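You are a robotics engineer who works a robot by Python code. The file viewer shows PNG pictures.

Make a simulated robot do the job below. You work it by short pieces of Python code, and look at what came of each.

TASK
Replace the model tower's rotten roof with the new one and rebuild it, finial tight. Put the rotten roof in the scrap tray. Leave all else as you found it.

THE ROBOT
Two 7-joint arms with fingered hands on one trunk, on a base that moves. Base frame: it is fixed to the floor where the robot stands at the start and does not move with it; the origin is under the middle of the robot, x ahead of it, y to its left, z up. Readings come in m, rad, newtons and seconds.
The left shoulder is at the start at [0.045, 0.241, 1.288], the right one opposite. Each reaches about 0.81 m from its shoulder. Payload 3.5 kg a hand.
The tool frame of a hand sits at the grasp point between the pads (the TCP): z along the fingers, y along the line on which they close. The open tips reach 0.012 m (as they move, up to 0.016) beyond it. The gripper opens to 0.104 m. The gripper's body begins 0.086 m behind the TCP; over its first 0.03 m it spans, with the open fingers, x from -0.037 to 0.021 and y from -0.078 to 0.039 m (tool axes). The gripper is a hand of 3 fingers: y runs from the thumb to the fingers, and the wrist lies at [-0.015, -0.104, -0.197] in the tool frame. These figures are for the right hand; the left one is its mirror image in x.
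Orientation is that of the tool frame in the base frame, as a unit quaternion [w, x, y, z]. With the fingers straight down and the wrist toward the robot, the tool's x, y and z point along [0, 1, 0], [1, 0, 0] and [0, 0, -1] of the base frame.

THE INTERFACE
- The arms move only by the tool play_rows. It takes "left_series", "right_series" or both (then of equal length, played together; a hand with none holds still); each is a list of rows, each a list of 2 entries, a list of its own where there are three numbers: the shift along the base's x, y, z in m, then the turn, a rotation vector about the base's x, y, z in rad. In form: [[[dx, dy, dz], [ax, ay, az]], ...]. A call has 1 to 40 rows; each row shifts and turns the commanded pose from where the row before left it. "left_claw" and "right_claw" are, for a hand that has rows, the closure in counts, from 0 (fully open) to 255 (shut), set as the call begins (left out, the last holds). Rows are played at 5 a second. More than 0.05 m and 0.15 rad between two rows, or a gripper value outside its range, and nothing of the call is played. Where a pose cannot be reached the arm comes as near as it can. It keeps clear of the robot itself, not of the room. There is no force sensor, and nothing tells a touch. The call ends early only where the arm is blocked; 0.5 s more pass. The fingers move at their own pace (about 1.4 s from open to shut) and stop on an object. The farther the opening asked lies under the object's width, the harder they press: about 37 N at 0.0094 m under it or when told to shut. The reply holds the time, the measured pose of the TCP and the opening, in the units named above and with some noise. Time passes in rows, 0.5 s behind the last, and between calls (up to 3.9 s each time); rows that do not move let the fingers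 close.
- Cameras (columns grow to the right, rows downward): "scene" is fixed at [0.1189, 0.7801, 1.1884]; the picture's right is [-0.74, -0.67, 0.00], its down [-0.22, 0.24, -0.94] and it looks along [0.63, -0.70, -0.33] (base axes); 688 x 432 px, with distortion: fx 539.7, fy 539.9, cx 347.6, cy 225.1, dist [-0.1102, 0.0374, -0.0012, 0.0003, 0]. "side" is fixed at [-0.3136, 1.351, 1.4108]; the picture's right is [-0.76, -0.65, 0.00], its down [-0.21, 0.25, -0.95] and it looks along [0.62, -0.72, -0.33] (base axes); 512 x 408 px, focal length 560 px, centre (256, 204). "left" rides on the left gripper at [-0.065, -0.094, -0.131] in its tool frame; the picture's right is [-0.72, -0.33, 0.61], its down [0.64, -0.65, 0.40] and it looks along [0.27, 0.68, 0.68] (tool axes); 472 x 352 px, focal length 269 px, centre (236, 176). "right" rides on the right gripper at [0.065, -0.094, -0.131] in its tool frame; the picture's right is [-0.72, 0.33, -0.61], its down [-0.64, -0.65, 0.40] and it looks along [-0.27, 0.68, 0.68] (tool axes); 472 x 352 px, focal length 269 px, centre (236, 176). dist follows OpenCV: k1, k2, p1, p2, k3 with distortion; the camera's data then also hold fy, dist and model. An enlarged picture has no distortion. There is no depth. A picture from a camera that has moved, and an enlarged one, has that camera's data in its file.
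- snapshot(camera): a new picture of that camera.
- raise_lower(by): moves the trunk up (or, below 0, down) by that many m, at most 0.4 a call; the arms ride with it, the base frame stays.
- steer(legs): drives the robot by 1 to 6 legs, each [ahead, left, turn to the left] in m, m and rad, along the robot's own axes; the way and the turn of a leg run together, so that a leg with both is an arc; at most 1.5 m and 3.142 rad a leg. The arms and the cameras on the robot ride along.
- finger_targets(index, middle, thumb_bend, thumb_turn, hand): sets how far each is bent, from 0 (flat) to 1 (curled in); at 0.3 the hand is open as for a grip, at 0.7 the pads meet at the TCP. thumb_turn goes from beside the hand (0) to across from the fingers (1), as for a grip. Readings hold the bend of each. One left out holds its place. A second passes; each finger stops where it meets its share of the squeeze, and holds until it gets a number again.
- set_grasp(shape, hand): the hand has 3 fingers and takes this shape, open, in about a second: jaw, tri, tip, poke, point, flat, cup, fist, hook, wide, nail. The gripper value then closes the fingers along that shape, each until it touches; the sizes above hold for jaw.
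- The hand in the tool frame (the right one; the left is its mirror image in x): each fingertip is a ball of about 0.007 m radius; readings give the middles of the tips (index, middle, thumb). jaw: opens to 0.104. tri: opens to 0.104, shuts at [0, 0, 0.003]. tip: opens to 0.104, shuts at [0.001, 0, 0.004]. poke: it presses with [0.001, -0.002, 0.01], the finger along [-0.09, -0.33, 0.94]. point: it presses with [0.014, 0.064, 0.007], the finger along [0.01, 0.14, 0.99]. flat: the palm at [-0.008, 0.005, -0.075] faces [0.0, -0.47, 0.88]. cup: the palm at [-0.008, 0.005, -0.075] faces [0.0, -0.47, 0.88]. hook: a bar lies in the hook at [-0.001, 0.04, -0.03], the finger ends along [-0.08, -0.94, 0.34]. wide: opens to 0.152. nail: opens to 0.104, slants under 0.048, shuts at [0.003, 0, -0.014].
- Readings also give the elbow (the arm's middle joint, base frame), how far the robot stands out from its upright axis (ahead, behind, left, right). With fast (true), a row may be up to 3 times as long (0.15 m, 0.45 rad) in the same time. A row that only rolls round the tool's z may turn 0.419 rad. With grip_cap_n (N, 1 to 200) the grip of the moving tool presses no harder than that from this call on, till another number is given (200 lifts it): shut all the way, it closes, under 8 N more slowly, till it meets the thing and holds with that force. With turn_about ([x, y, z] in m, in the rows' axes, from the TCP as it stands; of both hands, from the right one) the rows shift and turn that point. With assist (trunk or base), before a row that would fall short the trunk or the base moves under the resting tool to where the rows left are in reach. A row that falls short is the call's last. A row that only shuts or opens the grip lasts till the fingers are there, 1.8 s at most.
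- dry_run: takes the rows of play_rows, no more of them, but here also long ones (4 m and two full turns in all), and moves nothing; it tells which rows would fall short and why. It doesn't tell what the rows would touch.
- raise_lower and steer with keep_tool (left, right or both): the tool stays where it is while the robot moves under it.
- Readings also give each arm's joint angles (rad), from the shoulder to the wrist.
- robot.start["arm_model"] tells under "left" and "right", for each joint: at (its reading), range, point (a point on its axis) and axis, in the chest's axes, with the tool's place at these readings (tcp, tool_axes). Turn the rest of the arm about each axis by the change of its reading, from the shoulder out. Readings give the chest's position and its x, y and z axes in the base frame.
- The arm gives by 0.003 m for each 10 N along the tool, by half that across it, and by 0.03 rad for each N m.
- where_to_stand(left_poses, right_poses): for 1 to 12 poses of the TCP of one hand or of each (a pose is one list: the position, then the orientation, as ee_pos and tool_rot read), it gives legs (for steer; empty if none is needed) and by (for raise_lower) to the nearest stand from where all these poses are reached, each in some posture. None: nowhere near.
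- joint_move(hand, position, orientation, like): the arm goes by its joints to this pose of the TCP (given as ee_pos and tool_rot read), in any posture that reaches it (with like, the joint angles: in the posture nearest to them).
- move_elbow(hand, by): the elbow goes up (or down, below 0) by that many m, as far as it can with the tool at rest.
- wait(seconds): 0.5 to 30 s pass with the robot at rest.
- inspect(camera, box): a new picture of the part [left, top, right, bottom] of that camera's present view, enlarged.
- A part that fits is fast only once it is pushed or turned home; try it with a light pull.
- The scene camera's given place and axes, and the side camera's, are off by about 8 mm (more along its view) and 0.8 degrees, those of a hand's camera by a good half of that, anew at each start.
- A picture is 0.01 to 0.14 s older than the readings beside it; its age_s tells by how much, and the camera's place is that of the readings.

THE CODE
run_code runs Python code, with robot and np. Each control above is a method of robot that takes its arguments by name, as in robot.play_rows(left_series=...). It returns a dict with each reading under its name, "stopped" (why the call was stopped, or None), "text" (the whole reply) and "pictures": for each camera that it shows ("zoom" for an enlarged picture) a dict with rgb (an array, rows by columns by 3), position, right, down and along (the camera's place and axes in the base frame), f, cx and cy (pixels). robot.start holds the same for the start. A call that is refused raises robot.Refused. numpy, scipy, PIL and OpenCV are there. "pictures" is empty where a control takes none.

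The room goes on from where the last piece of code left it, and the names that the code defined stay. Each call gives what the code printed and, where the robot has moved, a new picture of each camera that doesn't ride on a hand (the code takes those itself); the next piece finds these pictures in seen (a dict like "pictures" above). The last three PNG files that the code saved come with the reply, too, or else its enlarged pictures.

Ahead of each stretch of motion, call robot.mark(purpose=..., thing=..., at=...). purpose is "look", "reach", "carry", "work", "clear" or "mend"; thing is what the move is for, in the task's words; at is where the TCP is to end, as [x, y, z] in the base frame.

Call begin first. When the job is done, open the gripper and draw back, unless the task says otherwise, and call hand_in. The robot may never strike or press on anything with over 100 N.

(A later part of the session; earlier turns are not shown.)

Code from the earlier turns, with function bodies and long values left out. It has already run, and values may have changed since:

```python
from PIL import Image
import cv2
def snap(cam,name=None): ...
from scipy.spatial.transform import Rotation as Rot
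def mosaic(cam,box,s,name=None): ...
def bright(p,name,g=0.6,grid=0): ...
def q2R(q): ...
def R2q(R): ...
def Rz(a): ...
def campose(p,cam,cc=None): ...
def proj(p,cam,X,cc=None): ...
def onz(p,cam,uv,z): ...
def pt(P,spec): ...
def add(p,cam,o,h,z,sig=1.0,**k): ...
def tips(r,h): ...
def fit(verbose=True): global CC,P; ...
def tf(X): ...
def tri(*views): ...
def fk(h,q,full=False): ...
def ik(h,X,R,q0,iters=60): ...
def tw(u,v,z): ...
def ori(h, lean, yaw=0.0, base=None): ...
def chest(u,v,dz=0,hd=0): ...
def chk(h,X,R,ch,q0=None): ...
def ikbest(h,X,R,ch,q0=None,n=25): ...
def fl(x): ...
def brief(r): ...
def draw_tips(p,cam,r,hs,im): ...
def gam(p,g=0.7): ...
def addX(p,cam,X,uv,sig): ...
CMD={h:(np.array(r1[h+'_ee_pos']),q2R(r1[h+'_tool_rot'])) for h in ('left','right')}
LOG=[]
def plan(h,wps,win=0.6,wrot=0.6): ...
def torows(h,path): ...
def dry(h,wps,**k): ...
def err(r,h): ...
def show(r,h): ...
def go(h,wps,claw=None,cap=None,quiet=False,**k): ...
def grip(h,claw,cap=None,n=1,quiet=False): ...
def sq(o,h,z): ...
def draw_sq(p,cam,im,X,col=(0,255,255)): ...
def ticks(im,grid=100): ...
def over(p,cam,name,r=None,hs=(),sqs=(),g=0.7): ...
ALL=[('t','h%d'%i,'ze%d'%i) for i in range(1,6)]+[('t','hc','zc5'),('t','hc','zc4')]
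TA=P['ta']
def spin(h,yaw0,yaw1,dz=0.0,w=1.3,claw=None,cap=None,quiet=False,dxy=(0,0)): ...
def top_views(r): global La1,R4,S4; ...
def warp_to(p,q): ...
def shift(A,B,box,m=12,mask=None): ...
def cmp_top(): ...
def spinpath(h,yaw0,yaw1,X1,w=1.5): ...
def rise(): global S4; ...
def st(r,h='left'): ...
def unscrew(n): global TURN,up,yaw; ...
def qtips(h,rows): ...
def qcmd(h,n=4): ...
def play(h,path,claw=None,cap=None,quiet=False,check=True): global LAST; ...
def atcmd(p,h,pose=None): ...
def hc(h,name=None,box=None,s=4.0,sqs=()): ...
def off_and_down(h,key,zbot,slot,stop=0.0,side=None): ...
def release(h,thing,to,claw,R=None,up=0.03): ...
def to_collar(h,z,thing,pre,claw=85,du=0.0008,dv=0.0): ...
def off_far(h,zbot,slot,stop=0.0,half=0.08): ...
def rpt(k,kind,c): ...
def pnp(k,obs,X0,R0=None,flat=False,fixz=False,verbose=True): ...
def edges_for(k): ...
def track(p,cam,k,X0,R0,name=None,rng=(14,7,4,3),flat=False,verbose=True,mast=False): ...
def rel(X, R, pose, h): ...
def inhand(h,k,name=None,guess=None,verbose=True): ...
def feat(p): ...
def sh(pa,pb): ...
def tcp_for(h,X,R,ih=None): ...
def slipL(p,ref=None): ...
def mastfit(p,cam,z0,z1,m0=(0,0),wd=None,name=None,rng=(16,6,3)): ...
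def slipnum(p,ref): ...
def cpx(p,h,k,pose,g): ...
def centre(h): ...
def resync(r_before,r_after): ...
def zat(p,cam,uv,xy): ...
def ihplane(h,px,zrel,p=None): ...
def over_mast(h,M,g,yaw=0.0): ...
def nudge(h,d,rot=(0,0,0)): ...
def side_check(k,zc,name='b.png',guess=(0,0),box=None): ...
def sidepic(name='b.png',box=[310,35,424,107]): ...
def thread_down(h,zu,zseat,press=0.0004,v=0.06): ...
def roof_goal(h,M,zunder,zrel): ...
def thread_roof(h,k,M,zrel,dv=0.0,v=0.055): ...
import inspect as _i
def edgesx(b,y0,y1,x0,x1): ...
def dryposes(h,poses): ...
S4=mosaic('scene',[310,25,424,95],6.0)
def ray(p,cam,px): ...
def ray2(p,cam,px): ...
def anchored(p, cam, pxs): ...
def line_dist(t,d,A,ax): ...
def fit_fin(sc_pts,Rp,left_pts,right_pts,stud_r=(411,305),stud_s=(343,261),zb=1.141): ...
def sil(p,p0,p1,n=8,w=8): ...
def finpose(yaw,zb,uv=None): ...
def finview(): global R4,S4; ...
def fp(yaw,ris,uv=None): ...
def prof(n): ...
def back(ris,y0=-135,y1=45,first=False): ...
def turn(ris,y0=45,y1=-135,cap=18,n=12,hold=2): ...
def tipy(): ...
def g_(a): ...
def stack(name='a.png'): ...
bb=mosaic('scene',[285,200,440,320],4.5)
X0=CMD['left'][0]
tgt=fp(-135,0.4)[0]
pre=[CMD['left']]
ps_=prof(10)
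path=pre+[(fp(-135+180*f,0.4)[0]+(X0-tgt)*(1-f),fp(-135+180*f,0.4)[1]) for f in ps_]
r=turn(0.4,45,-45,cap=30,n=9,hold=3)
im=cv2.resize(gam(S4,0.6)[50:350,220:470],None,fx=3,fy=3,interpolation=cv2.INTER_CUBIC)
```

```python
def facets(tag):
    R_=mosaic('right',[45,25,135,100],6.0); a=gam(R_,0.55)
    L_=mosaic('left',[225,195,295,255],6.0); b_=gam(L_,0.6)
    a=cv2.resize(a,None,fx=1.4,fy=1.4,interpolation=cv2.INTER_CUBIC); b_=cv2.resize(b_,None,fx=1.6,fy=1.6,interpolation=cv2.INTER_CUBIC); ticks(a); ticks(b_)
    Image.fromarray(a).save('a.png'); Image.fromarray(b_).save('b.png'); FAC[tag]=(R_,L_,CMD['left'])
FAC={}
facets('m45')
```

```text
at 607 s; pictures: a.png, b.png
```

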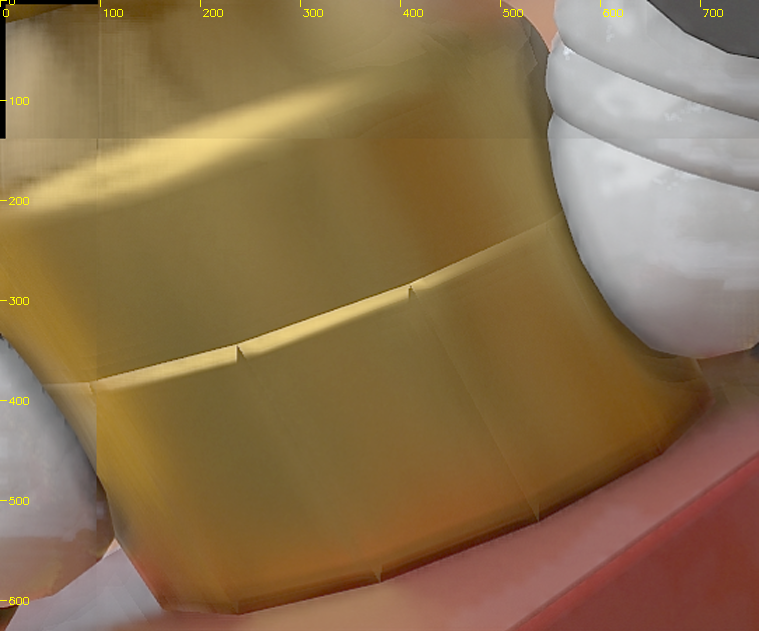

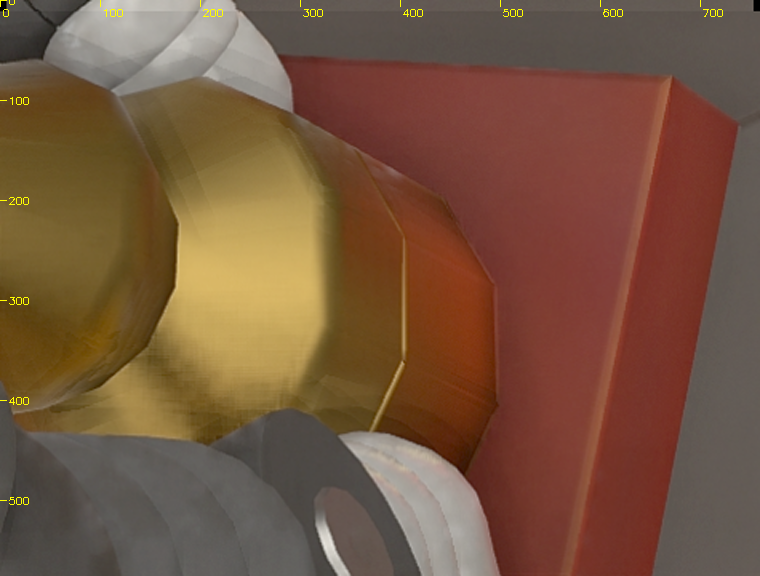

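```python
robot.mark(purpose='work',thing='finial',at=fl(fp(-65,0.1)[0]))
r=turn(0.15,-45,-65,cap=40,n=4,hold=1); print(st(r),r['time']); show(r,'right')
facets('m65'); stack('c.png')
```

```text
([0.8, -1.7, -1.7], [-6.0, -3.0, -1.0], 0.0187, [[-8.0, 16.3, 4.1], [11.3, 17.8, 3.7], [1.4, -20.3, 2.0]]) 608.1
t 608.1 right stopped None uvz [ 7.0000e-04 -4.1400e-02  1.0278e+00] err mm [-0.  -1.3 -0.8] mrad [0. 3. 2.] w 0.117 
   tips [[0.0068, 0.0658, -0.0018], [-0.0107, 0.0623, 0.0011], [0.0003, -0.0634, -0.0009]] 
   tips uvz [[0.0665, -0.0389, 1.0342], [0.0629, -0.0466, 1.0182], [-0.0627, -0.0421, 1.0288]] 
   q [0.738, 1.07, -0.757, 2.25, 1.004, -0.682, 1.398] elbow [-0.28 -0.42  1.09]
  eave shifts px (x,y): r5 left [-3.67 -0.81] r5 front [-0.49 -2.4 ] r4 left [-1.63  0.11] r4 front [-3.86 -1.26] r3 left [-3.58 -2.02]
at 608 s; pictures: scene, side, a.png, b.png, c.png
```

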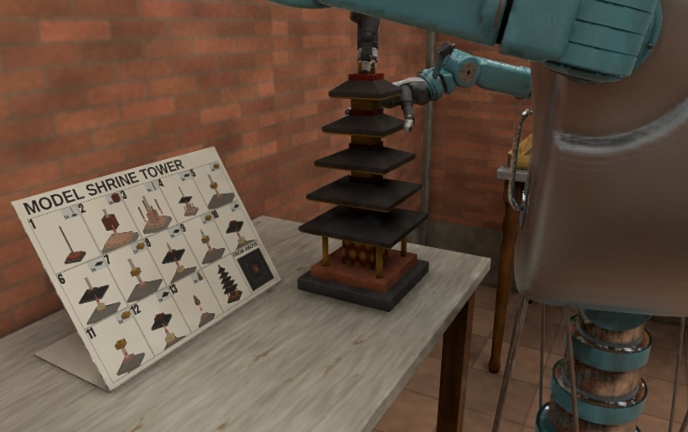

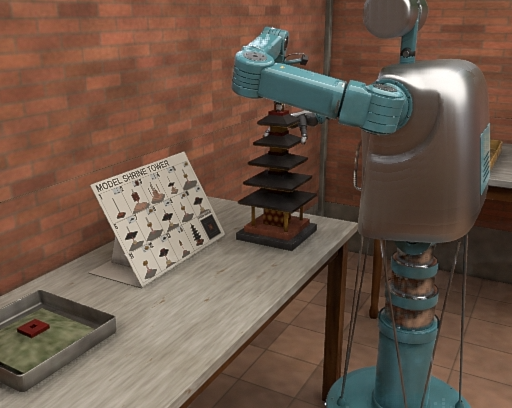

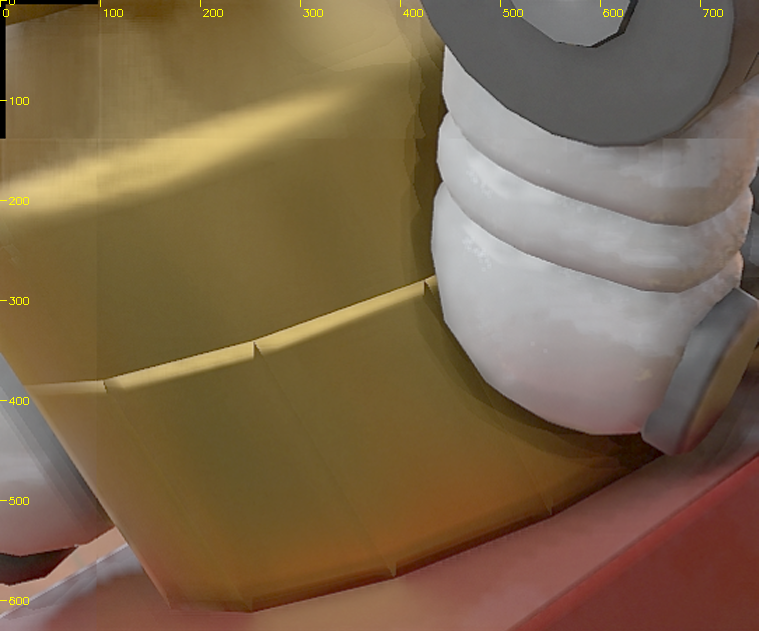

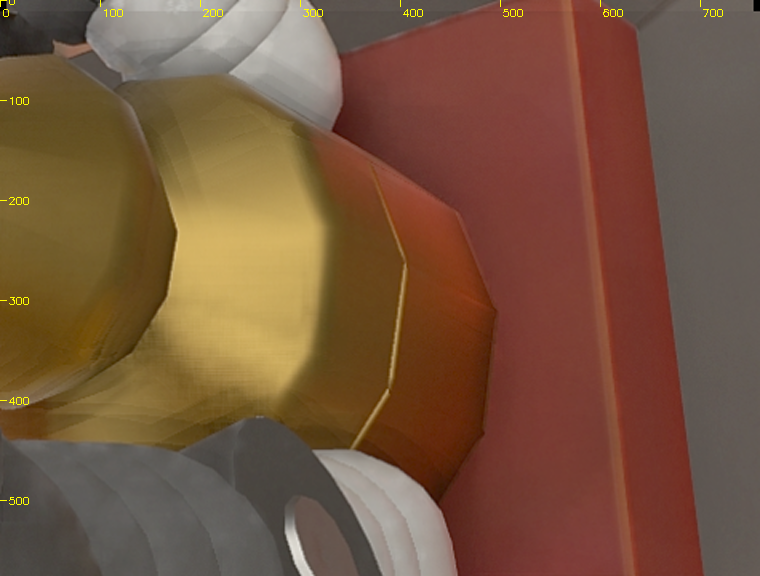

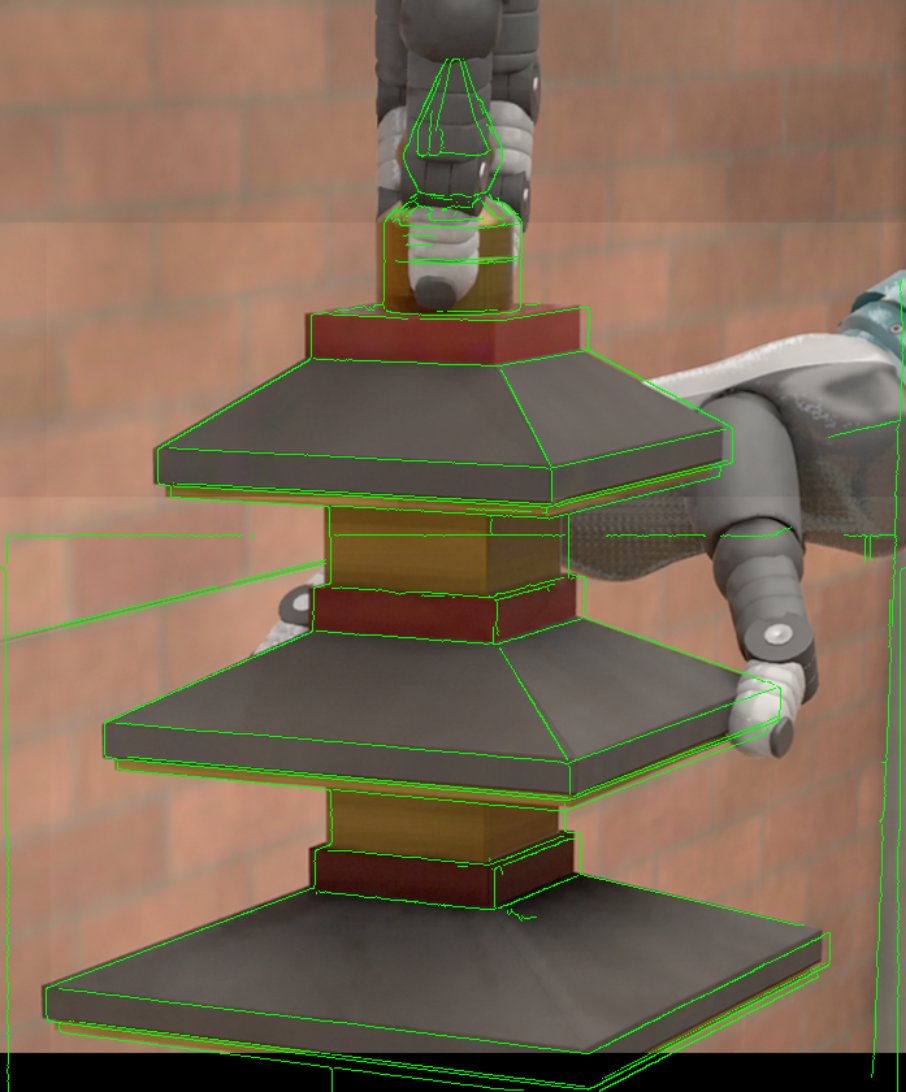

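```python
robot.mark(purpose='work',thing='finial',at=fl(fp(-100,0.0)[0]))
r=turn(0.1,-65,-100,cap=40,n=5,hold=0); print(st(r),r['time']); show(r,'right')
facets('m100'); stack('c.png'); print(rise(),tipy())
```

```text
([0.0, -1.9, -0.9], [-6.0, -9.0, -1.0], 0.0183, [[-8.0, 16.3, 4.1], [11.3, 16.6, 4.3], [-0.9, -19.8, 3.8]]) 609.6
t 609.6 right stopped None uvz [ 9.0000e-04 -4.1400e-02  1.0274e+00] err mm [ 0.2 -1.3 -1.2] mrad [2. 5. 2.] w 0.1174 
   tips [[0.0074, 0.0665, -0.0019], [-0.0098, 0.0633, 0.0008], [-0.0005, -0.0651, -0.0016]] 
   tips uvz [[0.0674, -0.0385, 1.0343], [0.0642, -0.0462, 1.0186], [-0.0642, -0.0431, 1.0282]] 
   q [0.744, 1.072, -0.754, 2.253, 1.007, -0.688, 1.401] elbow [-0.28 -0.43  1.09]
  eave shifts px (x,y): r5 left [-3.87 -0.55] r5 front [-0.52 -1.74] r4 left [-1.2   0.34] r4 front [-3.91 -0.45] r3 left [-3.26 -1.99]
(np.float64(0.0745), array([-5.2 , -0.25,  0.77])) -0.16
at 610 s; pictures: scene, side, a.png, b.png, c.png
```

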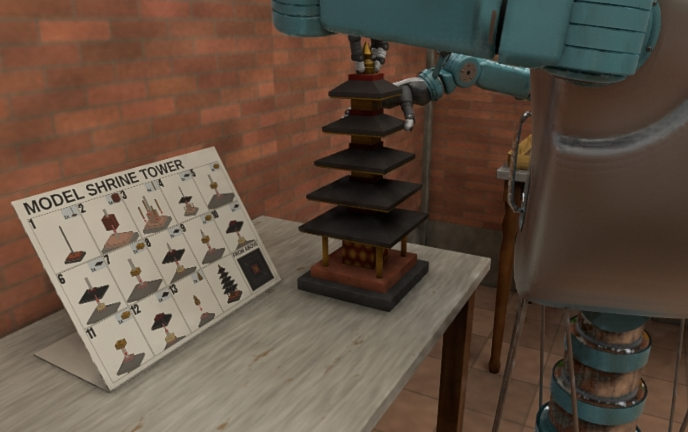

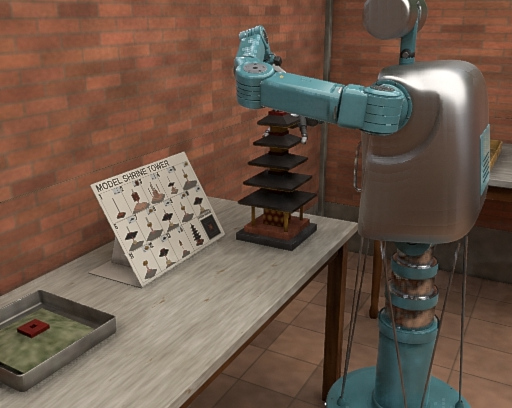

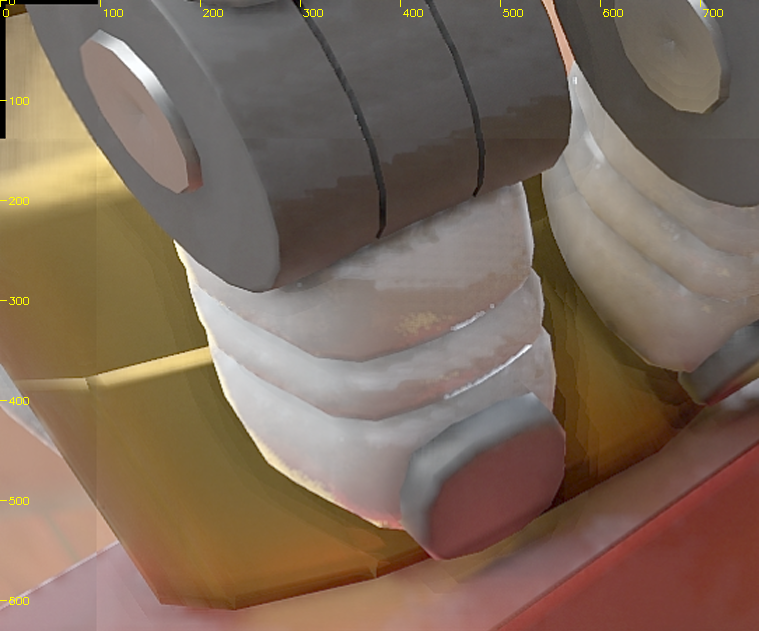

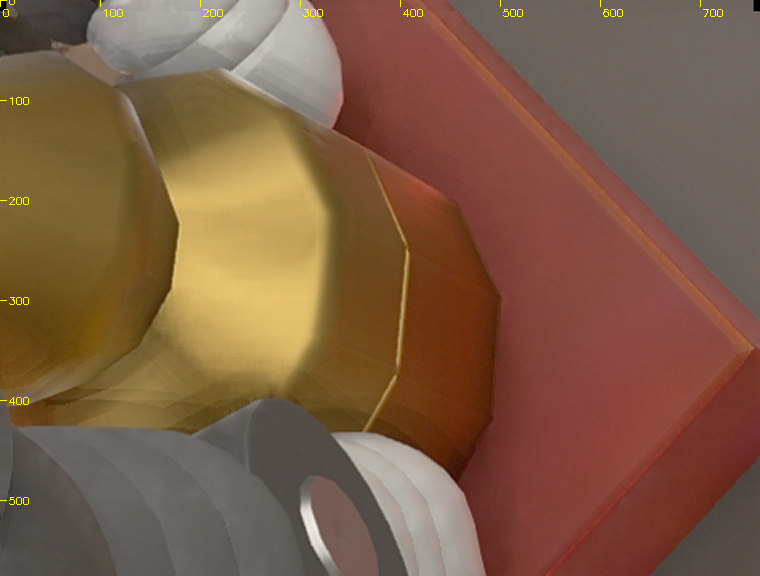

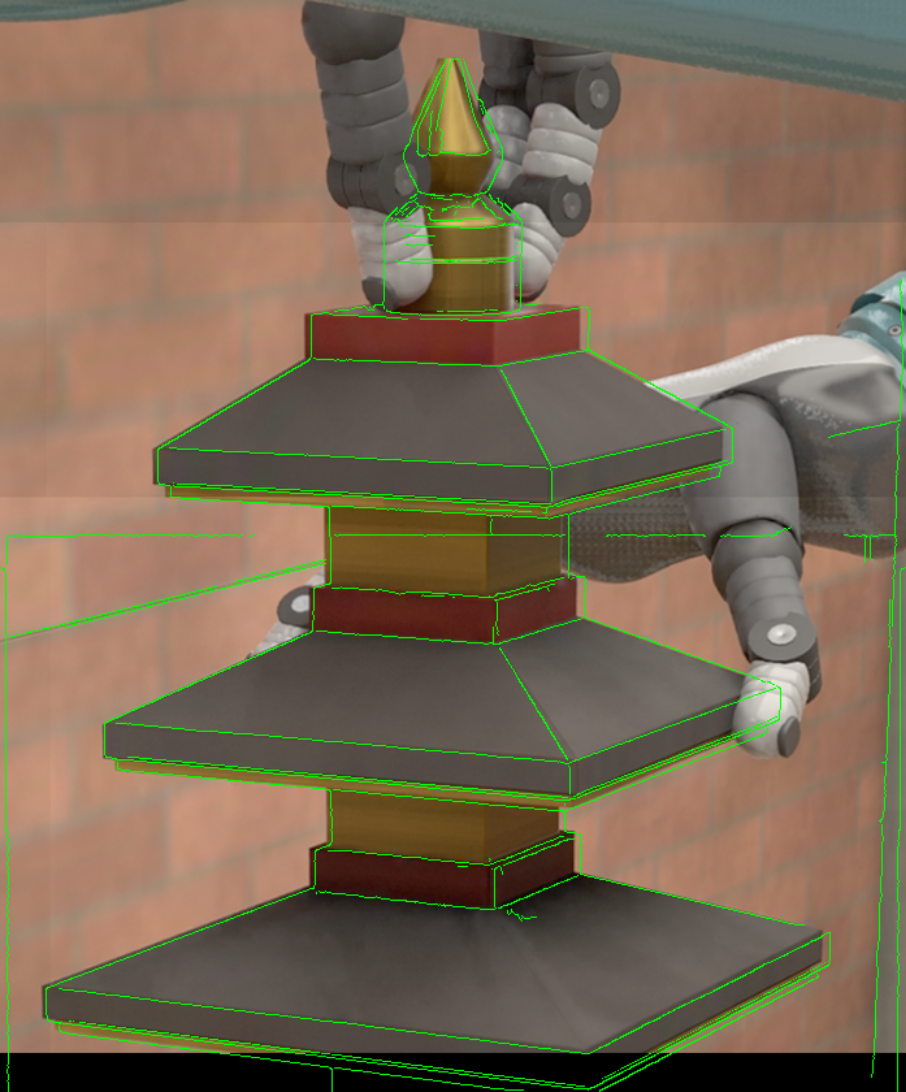

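```python
robot.mark(purpose='work',thing='finial',at=fl(fp(-135,0.0)[0]))
r=turn(0.0,-100,-135,cap=40,n=5,hold=0); print(st(r),r['time']); show(r,'right')
facets('m135'); stack('c.png'); print(rise(),tipy())
```

```text
([-0.3, -3.2, -1.8], [-12.0, -0.0, 6.0], 0.0178, [[-8.0, 16.3, 4.1], [11.2, 17.7, 4.1], [-0.9, -19.8, 3.8]]) 611.2
t 611.2 right stopped None uvz [ 8.0000e-04 -4.1600e-02  1.0276e+00] err mm [ 0.1 -1.5 -1. ] mrad [ 1.  3. -2.] w 0.1174 
   tips [[0.0066, 0.0658, -0.0021], [-0.0098, 0.0633, 0.0008], [-0.0005, -0.0651, -0.0016]] 
   tips uvz [[0.0667, -0.0396, 1.034], [0.0641, -0.0466, 1.0189], [-0.0643, -0.0431, 1.0283]] 
   q [0.738, 1.07, -0.756, 2.248, 1.004, -0.684, 1.4] elbow [-0.28 -0.43  1.09]
  eave shifts px (x,y): r5 left [-4.89 -0.36] r5 front [-2.37 -1.19] r4 left [-1.52  0.64] r4 front [-3.73 -0.24] r3 left [-3.42 -2.06]
(np.float64(-0.07152), array([-6.03,  0.24,  0.87])) -0.36
at 611 s; pictures: scene, side, a.png, b.png, c.png
```

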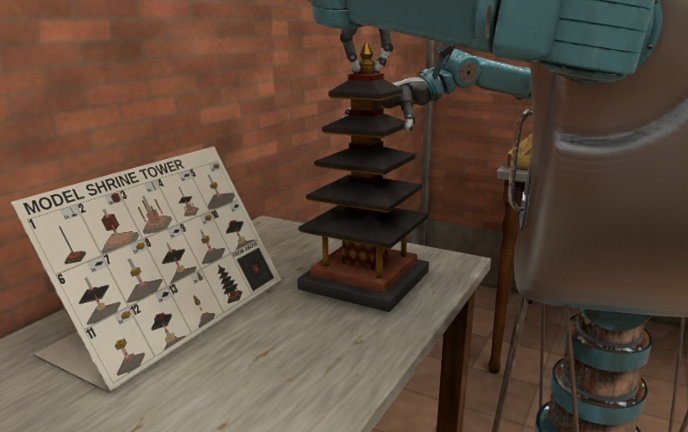

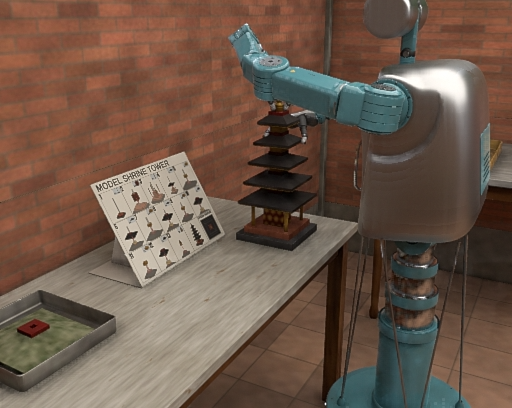

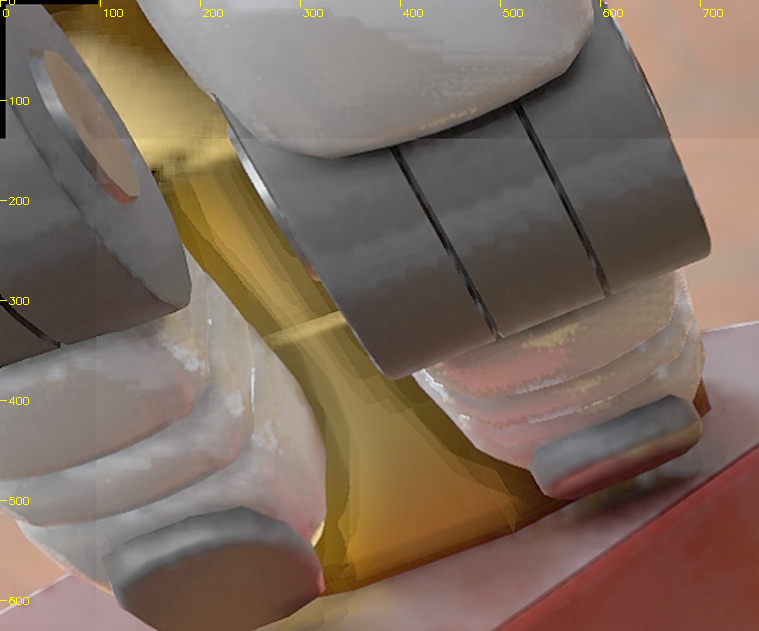

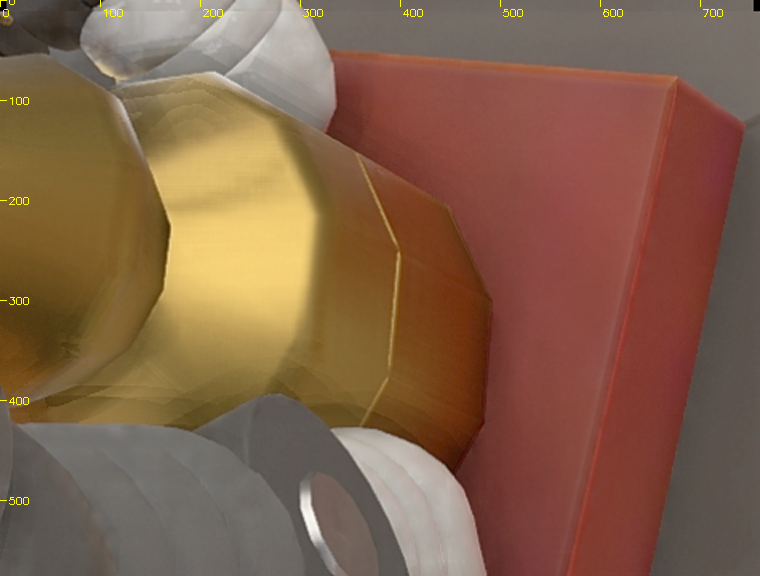

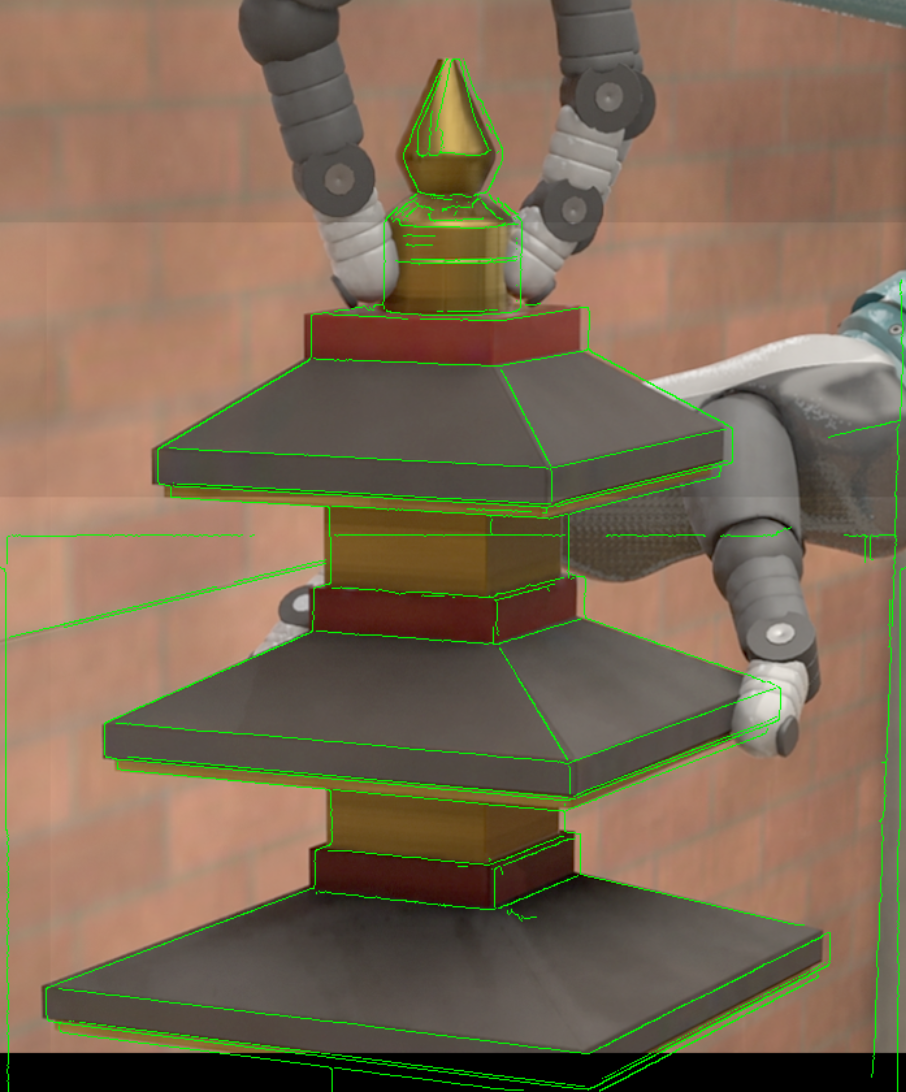

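```python
CMD['left']=(qcmd('left'),CMD['left'][1]); print(np.round(tf(CMD['left'][0]),4), np.round(tf(fp(-135,0)[0]),4))
Buv=np.array([0.0026,0.0002]); dT2=np.array([0.0025,0.0,0.0155])
robot.mark(purpose='work',thing='finial',at=fl(fp(0,0.0)[0]))
X0=CMD['left'][0]; tgt=fp(-135,0.0)[0]
path=[CMD['left']]*2+[(fp(-135+180*f,0.0)[0]+(X0-tgt)*(1-f),fp(-135+180*f,0.0)[1]) for f in prof(10)]
r=play('left',path,claw=145,quiet=True); print(st(r))
facets('o45'); import shutil; shutil.copy('a.png','c.png')
print(rise(),tipy())
r=turn(0.0,45,0,cap=40,n=6,hold=4); print(st(r),r['time']); show(r,'right')
facets('p0'); print(rise(),tipy())
```

```text
[8.0000e-04 2.5000e-03 1.1418e+00] [8.0000e-04 2.6000e-03 1.1413e+00]
([0.2, 0.3, -0.2], [2.0, -5.0, 6.0], 0.0456, [[-6.6, 29.1, 3.8], [11.1, 29.0, 3.5], [-0.2, -29.8, 3.3]])
(np.float64(0.13708), array([-5.59, -0.46,  0.9 ])) -0.47
([1.2, 0.0, -0.9], [3.0, -3.0, -1.0], 0.0192, [[-6.1, 14.7, 3.1], [10.3, 16.5, 3.6], [-1.5, -20.3, 2.4]]) 618.5
t 618.5 right stopped None uvz [ 0.0011 -0.041   1.0276] err mm [ 0.4 -0.9 -1. ] mrad [ 1.  3. -2.] w 0.1179 
   tips [[0.0075, 0.0655, -0.0025], [-0.0103, 0.0624, 0.0012], [-0.0005, -0.0651, -0.0016]] 
   tips uvz [[0.0666, -0.0389, 1.035], [0.0634, -0.046, 1.0183], [-0.064, -0.0425, 1.0283]] 
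   q [0.74, 1.072, -0.754, 2.251, 1.002, -0.686, 1.401] elbow [-0.28 -0.42  1.09]
(np.float64(-0.19072), array([-6.91,  0.64,  0.77])) -3.5
at 618 s; pictures: scene, side, c.png, a.png, b.png
```

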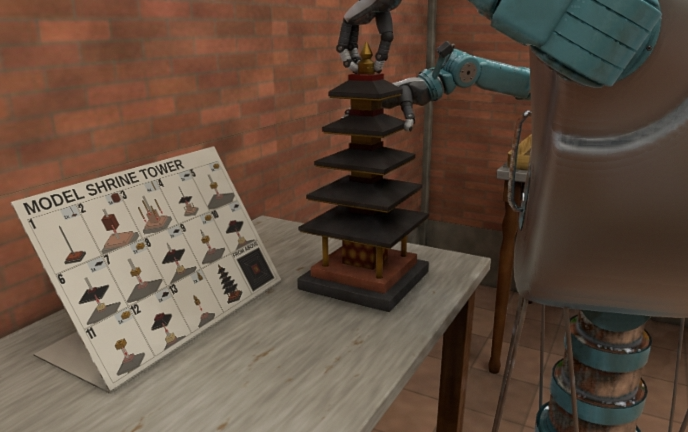

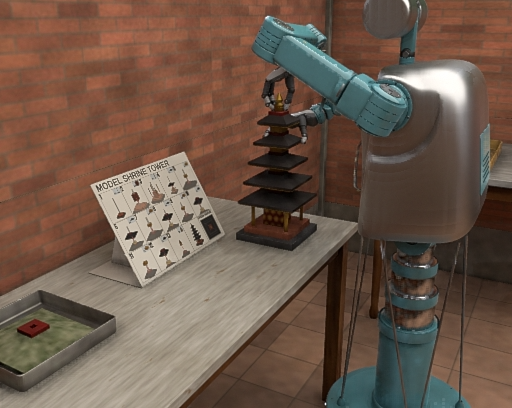

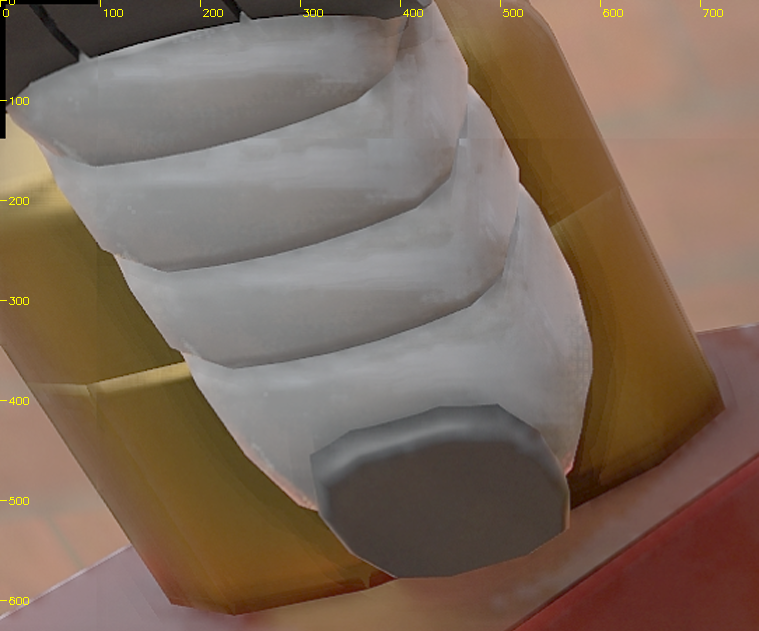

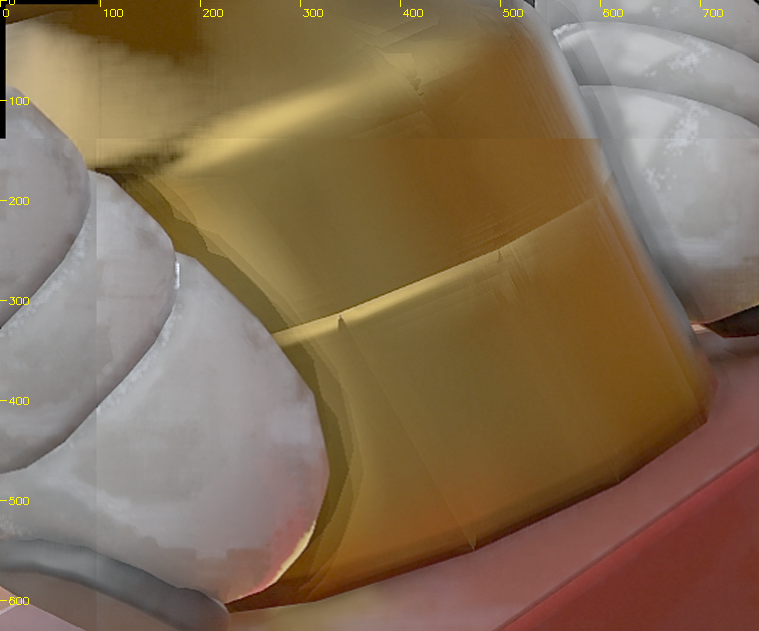

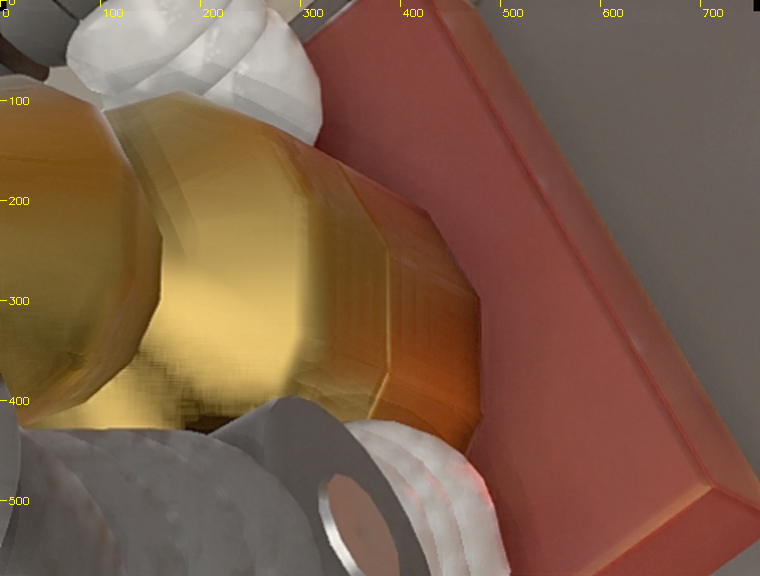

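```python
robot.mark(purpose='work',thing='finial',at=fl(fp(-45,-0.2)[0]))
r=turn(-0.13,0,-45,cap=40,n=6,hold=0); print(st(r),r['time']); show(r,'right')
facets('m45b'); stack('c.png'); print(rise())
```

```text
([-0.1, -1.9, -1.2], [-5.0, -4.0, 0.0], 0.0194, [[-4.0, 15.8, 3.5], [12.6, 16.5, 4.3], [-1.5, -20.3, 2.4]]) 620.2
t 620.2 right stopped None uvz [ 9.0000e-04 -4.1500e-02  1.0275e+00] err mm [ 0.2 -1.4 -1.1] mrad [ 1.  3. -2.] w 0.117 
   tips [[0.0063, 0.067, -0.0022], [-0.0097, 0.0623, 0.0017], [0.0004, -0.0662, -0.0022]] 
   tips uvz [[0.0679, -0.0398, 1.0337], [0.0631, -0.0457, 1.0184], [-0.0653, -0.0429, 1.0293]] 
   q [0.74, 1.072, -0.754, 2.253, 1.0, -0.686, 1.405] elbow [-0.28 -0.42  1.09]
  eave shifts px (x,y): r5 left [-6.33 -0.05] r5 front [-7.07 -0.03] r4 left [-2.2   0.93] r4 front [-3.62 -0.21] r3 left [-3.78 -1.86]
(np.float64(0.596), array([-5.67, -2.  ,  0.46]))
at 620 s; pictures: scene, side, a.png, b.png, c.png
```

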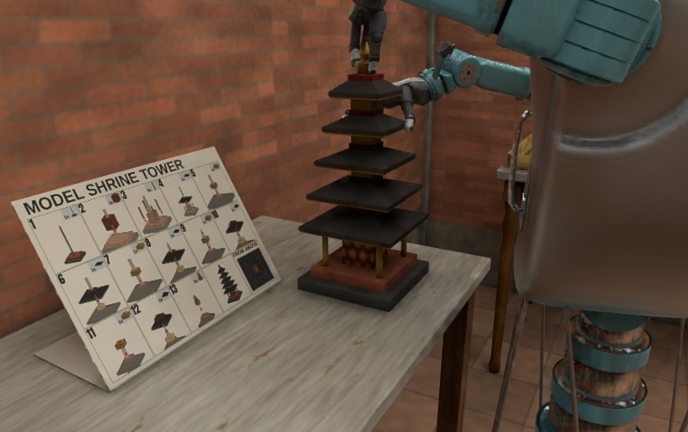

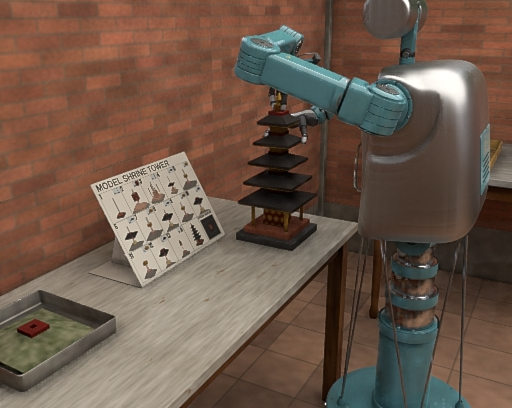

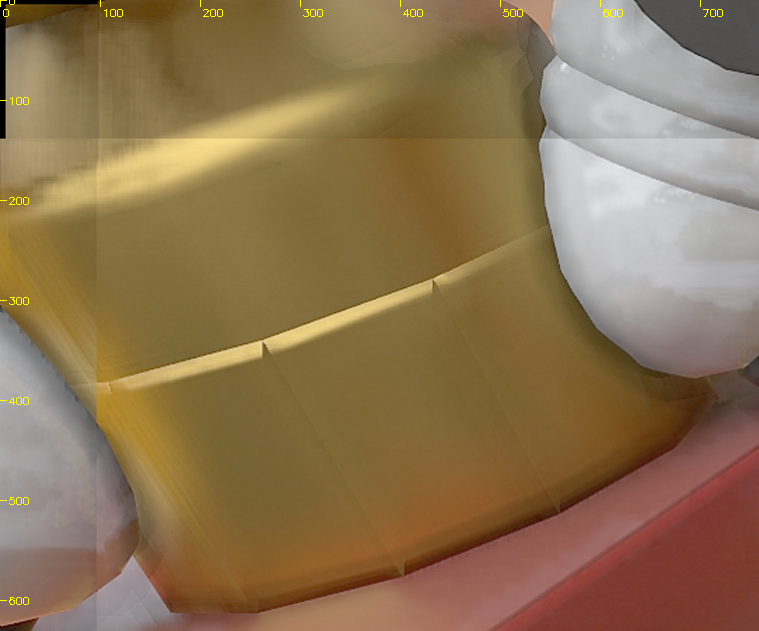

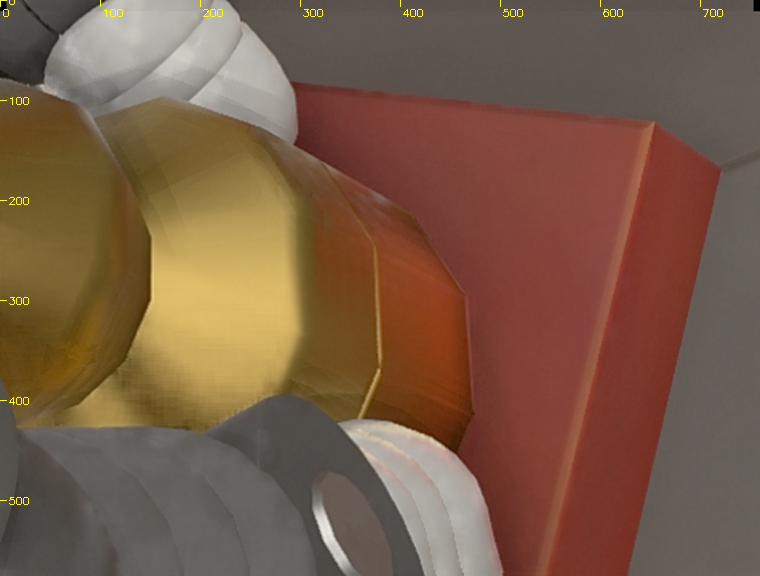

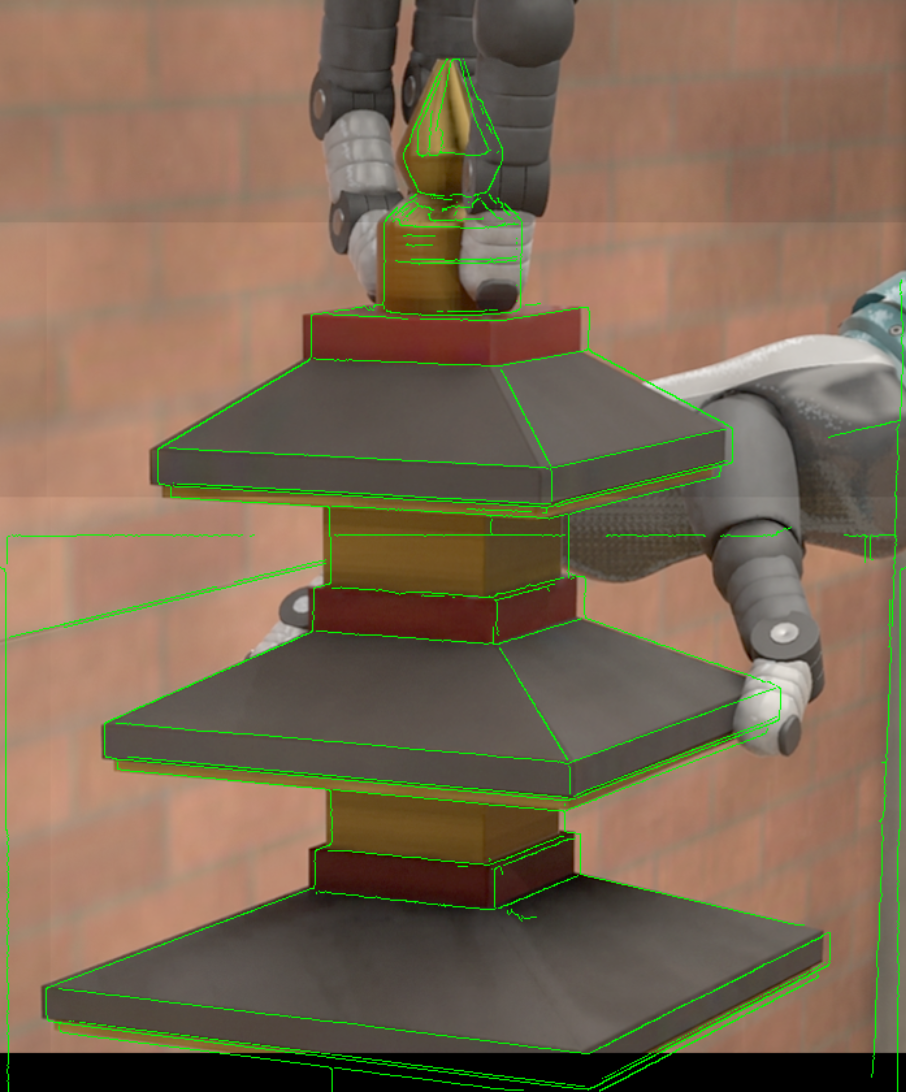

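```python
robot.mark(purpose='work',thing='finial',at=fl(fp(-85,-0.3)[0]))
r=turn(-0.26,-45,-85,cap=40,n=6,hold=0); print(st(r),r['time']); show(r,'right')
facets('m85b'); stack('c.png'); print(rise())
```

```text
([-1.2, -1.8, -2.1], [-10.0, -3.0, 8.0], 0.0192, [[-8.5, 13.8, 3.4], [8.8, 17.0, 3.7], [2.3, -20.0, 2.9]]) 622.1
t 622.1 right stopped None uvz [ 5.0000e-04 -4.1300e-02  1.0277e+00] err mm [-0.2 -1.2 -0.9] mrad [ 1.  3. -2.] w 0.118 
   tips [[0.0067, 0.0673, -0.0019], [-0.0112, 0.0628, 0.0015], [-0.0004, -0.0654, -0.0025]] 
   tips uvz [[0.0678, -0.0391, 1.0341], [0.0632, -0.0466, 1.0174], [-0.0649, -0.0435, 1.029]] 
   q [0.731, 1.068, -0.759, 2.244, 0.998, -0.679, 1.398] elbow [-0.28 -0.42  1.09]
  eave shifts px (x,y): r5 left [-7.    0.07] r5 front [-7.29  0.2 ] r4 left [-2.9   0.84] r4 front [-3.6  -0.07] r3 left [-4.04 -1.91]
(np.float64(0.02086), array([-2.74, -0.07,  0.65]))
at 622 s; pictures: scene, side, a.png, b.png, c.png
```

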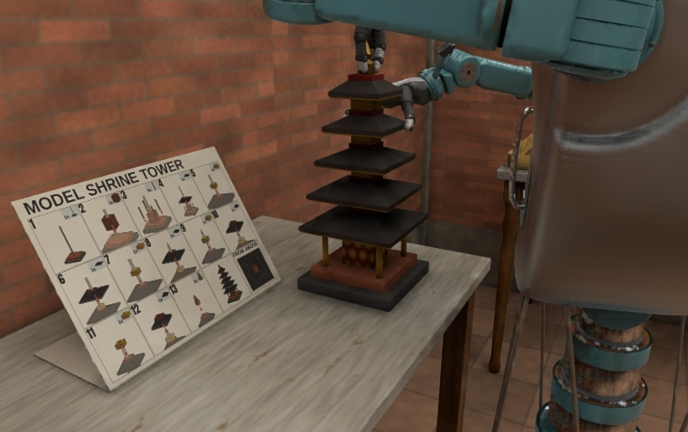

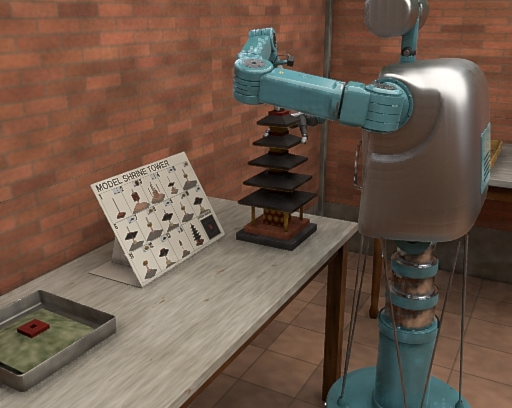

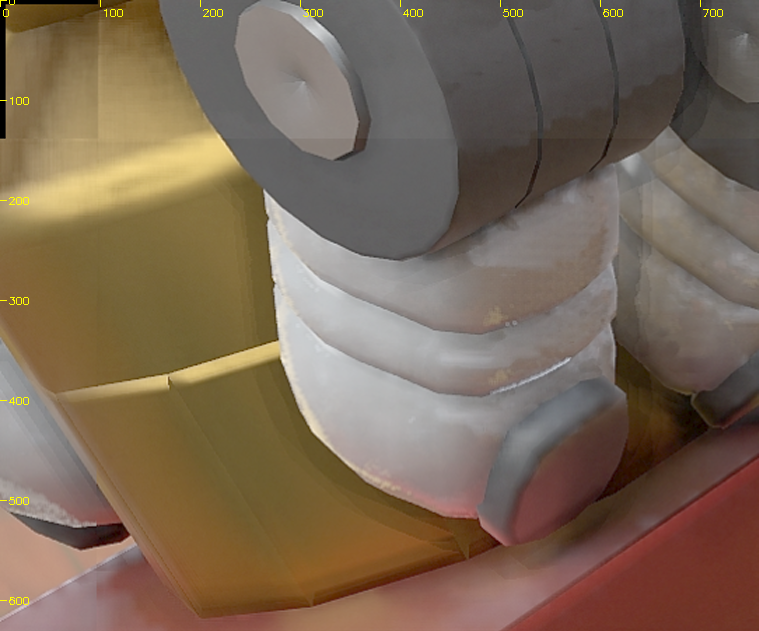

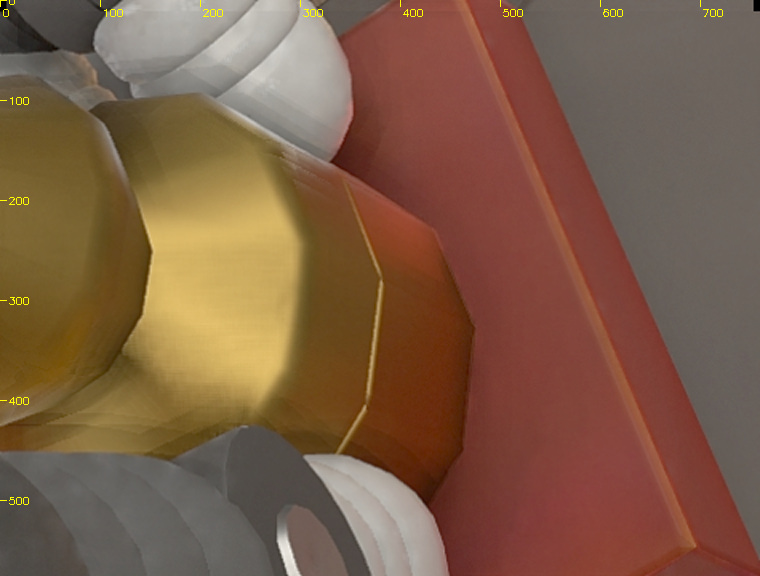

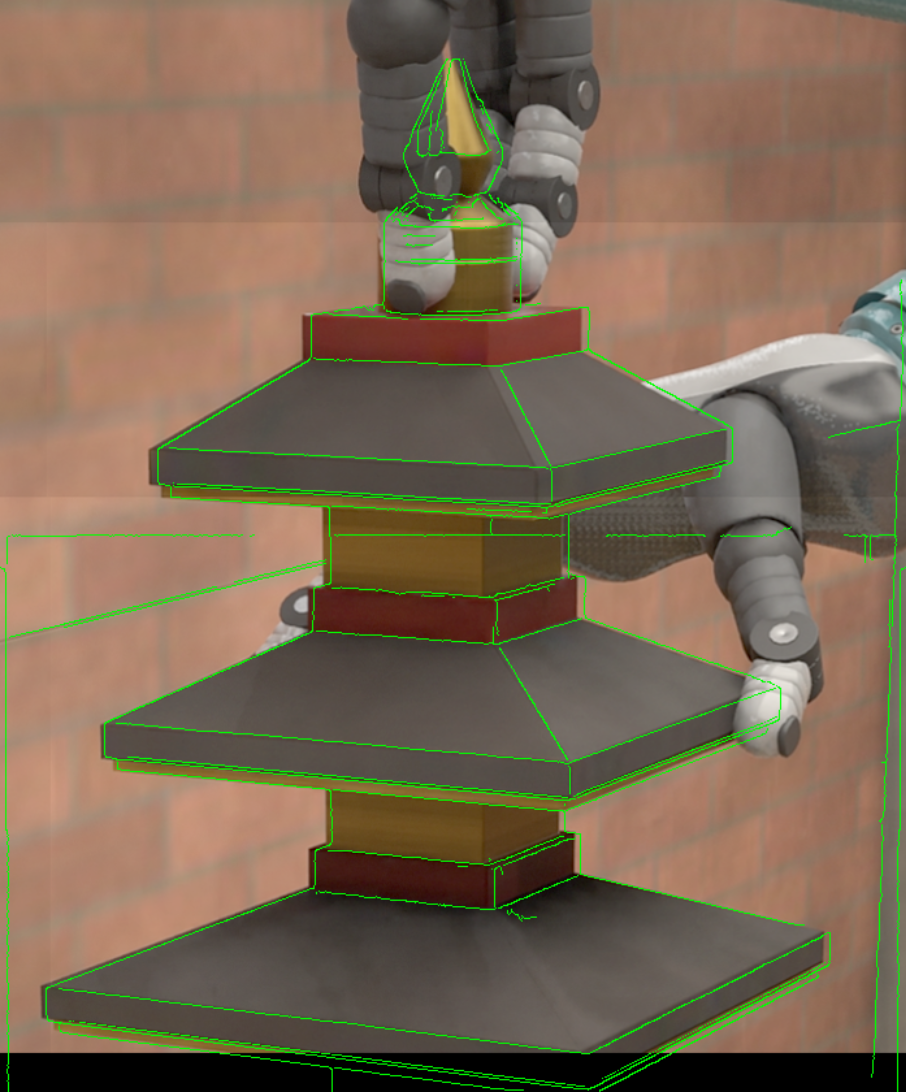

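```python
for hh,c,rr in LOG[:14]:
    if hh=='left':
        a=Rot.from_matrix(q2R(rr['left_tool_rot'])@c[1].T).as_rotvec()@Rz(TA)*1000
        print(rr['time'],a.round(0),(np.array(rr['left_fingertips'])*1000).round(1).tolist())
robot.mark(purpose='work',thing='finial',at=fl(fp(-130,-0.3)[0]))
r=turn(-0.25,-85,-130,cap=40,n=6,hold=0); print(st(r),r['time']); show(r,'right')
facets('m130b'); stack('c.png'); print(rise())
```

```text
7.5 [ 2. -1. -2.] [[-5.9, 35.9, 4.3], [11.4, 36.3, 3.9], [0.2, -37.2, 3.2]]
16.7 [ 2. -1. -0.] [[-5.9, 35.9, 4.3], [11.4, 36.3, 3.9], [0.2, -37.2, 3.2]]
19.1 [ 4. -2. -0.] [[-7.7, 18.3, 3.7], [11.1, 17.1, 4.7], [-1.7, -20.4, 3.0]]
20.0 [ 4. -2. -0.] [[-7.7, 18.3, 3.7], [11.1, 17.1, 4.7], [-1.7, -20.4, 3.0]]
21.7 [ 7. -4. -0.] [[-7.6, 18.6, 3.8], [10.6, 18.0, 3.5], [1.9, -19.6, 2.9]]
24.8 [-1.  6.  2.] [[-7.6, 18.6, 3.8], [11.2, 15.1, 3.5], [-3.2, -18.9, 2.8]]
25.8 [-3.  2.  2.] [[-7.1, 17.7, 3.7], [9.8, 15.1, 3.2], [-3.2, -18.8, 2.0]]
30.0 [ 0.  4. -0.] [[-5.2, 31.0, 3.9], [9.2, 29.0, 3.6], [-0.2, -31.3, 3.5]]
34.9 [3. 1. 5.] [[-8.1, 18.5, 3.3], [11.7, 16.9, 4.5], [-2.5, -18.7, 2.2]]
38.9 [-6.  1. -0.] [[-5.8, 29.3, 3.5], [10.6, 31.0, 3.3], [0.3, -32.5, 3.6]]
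43.2 [-1. -6.  6.] [[-7.0, 17.8, 3.7], [11.2, 16.6, 2.8], [0.8, -20.1, 3.3]]
([-5.7, 1.8, 0.7], [-3.0, 4.0, -2.0], 0.004, [[-5.8, 0.0, -0.6], [10.0, 10.1, 4.3], [-6.4, -5.3, -0.6]]) 623.8
t 623.8 right stopped None uvz [ 0.0026 -0.0414  1.0305] err mm [ 1.9 -1.3  1.9] mrad [-3.  5. -6.] w 0.1178 
   tips [[0.0051, 0.0701, -0.0036], [-0.0116, 0.0649, 0.0004], [0.0001, -0.0664, -0.0023]] 
   tips uvz [[0.0727, -0.0419, 1.0364], [0.0674, -0.0482, 1.0205], [-0.0638, -0.0429, 1.0322]] 
   q [0.737, 1.066, -0.761, 2.236, 1.004, -0.679, 1.393] elbow [-0.28 -0.42  1.09]
  eave shifts px (x,y): r5 left [-12. -12.] r5 front [ -0.9 -12. ] r4 left [-12.    -3.71] r4 front [-12. -12.] r3 left [-12.    -8.81]
(np.float64(8.94), array([ -2.39, -30.  ,   0.41]))
at 624 s; pictures: scene, side, a.png, b.png, c.png
```

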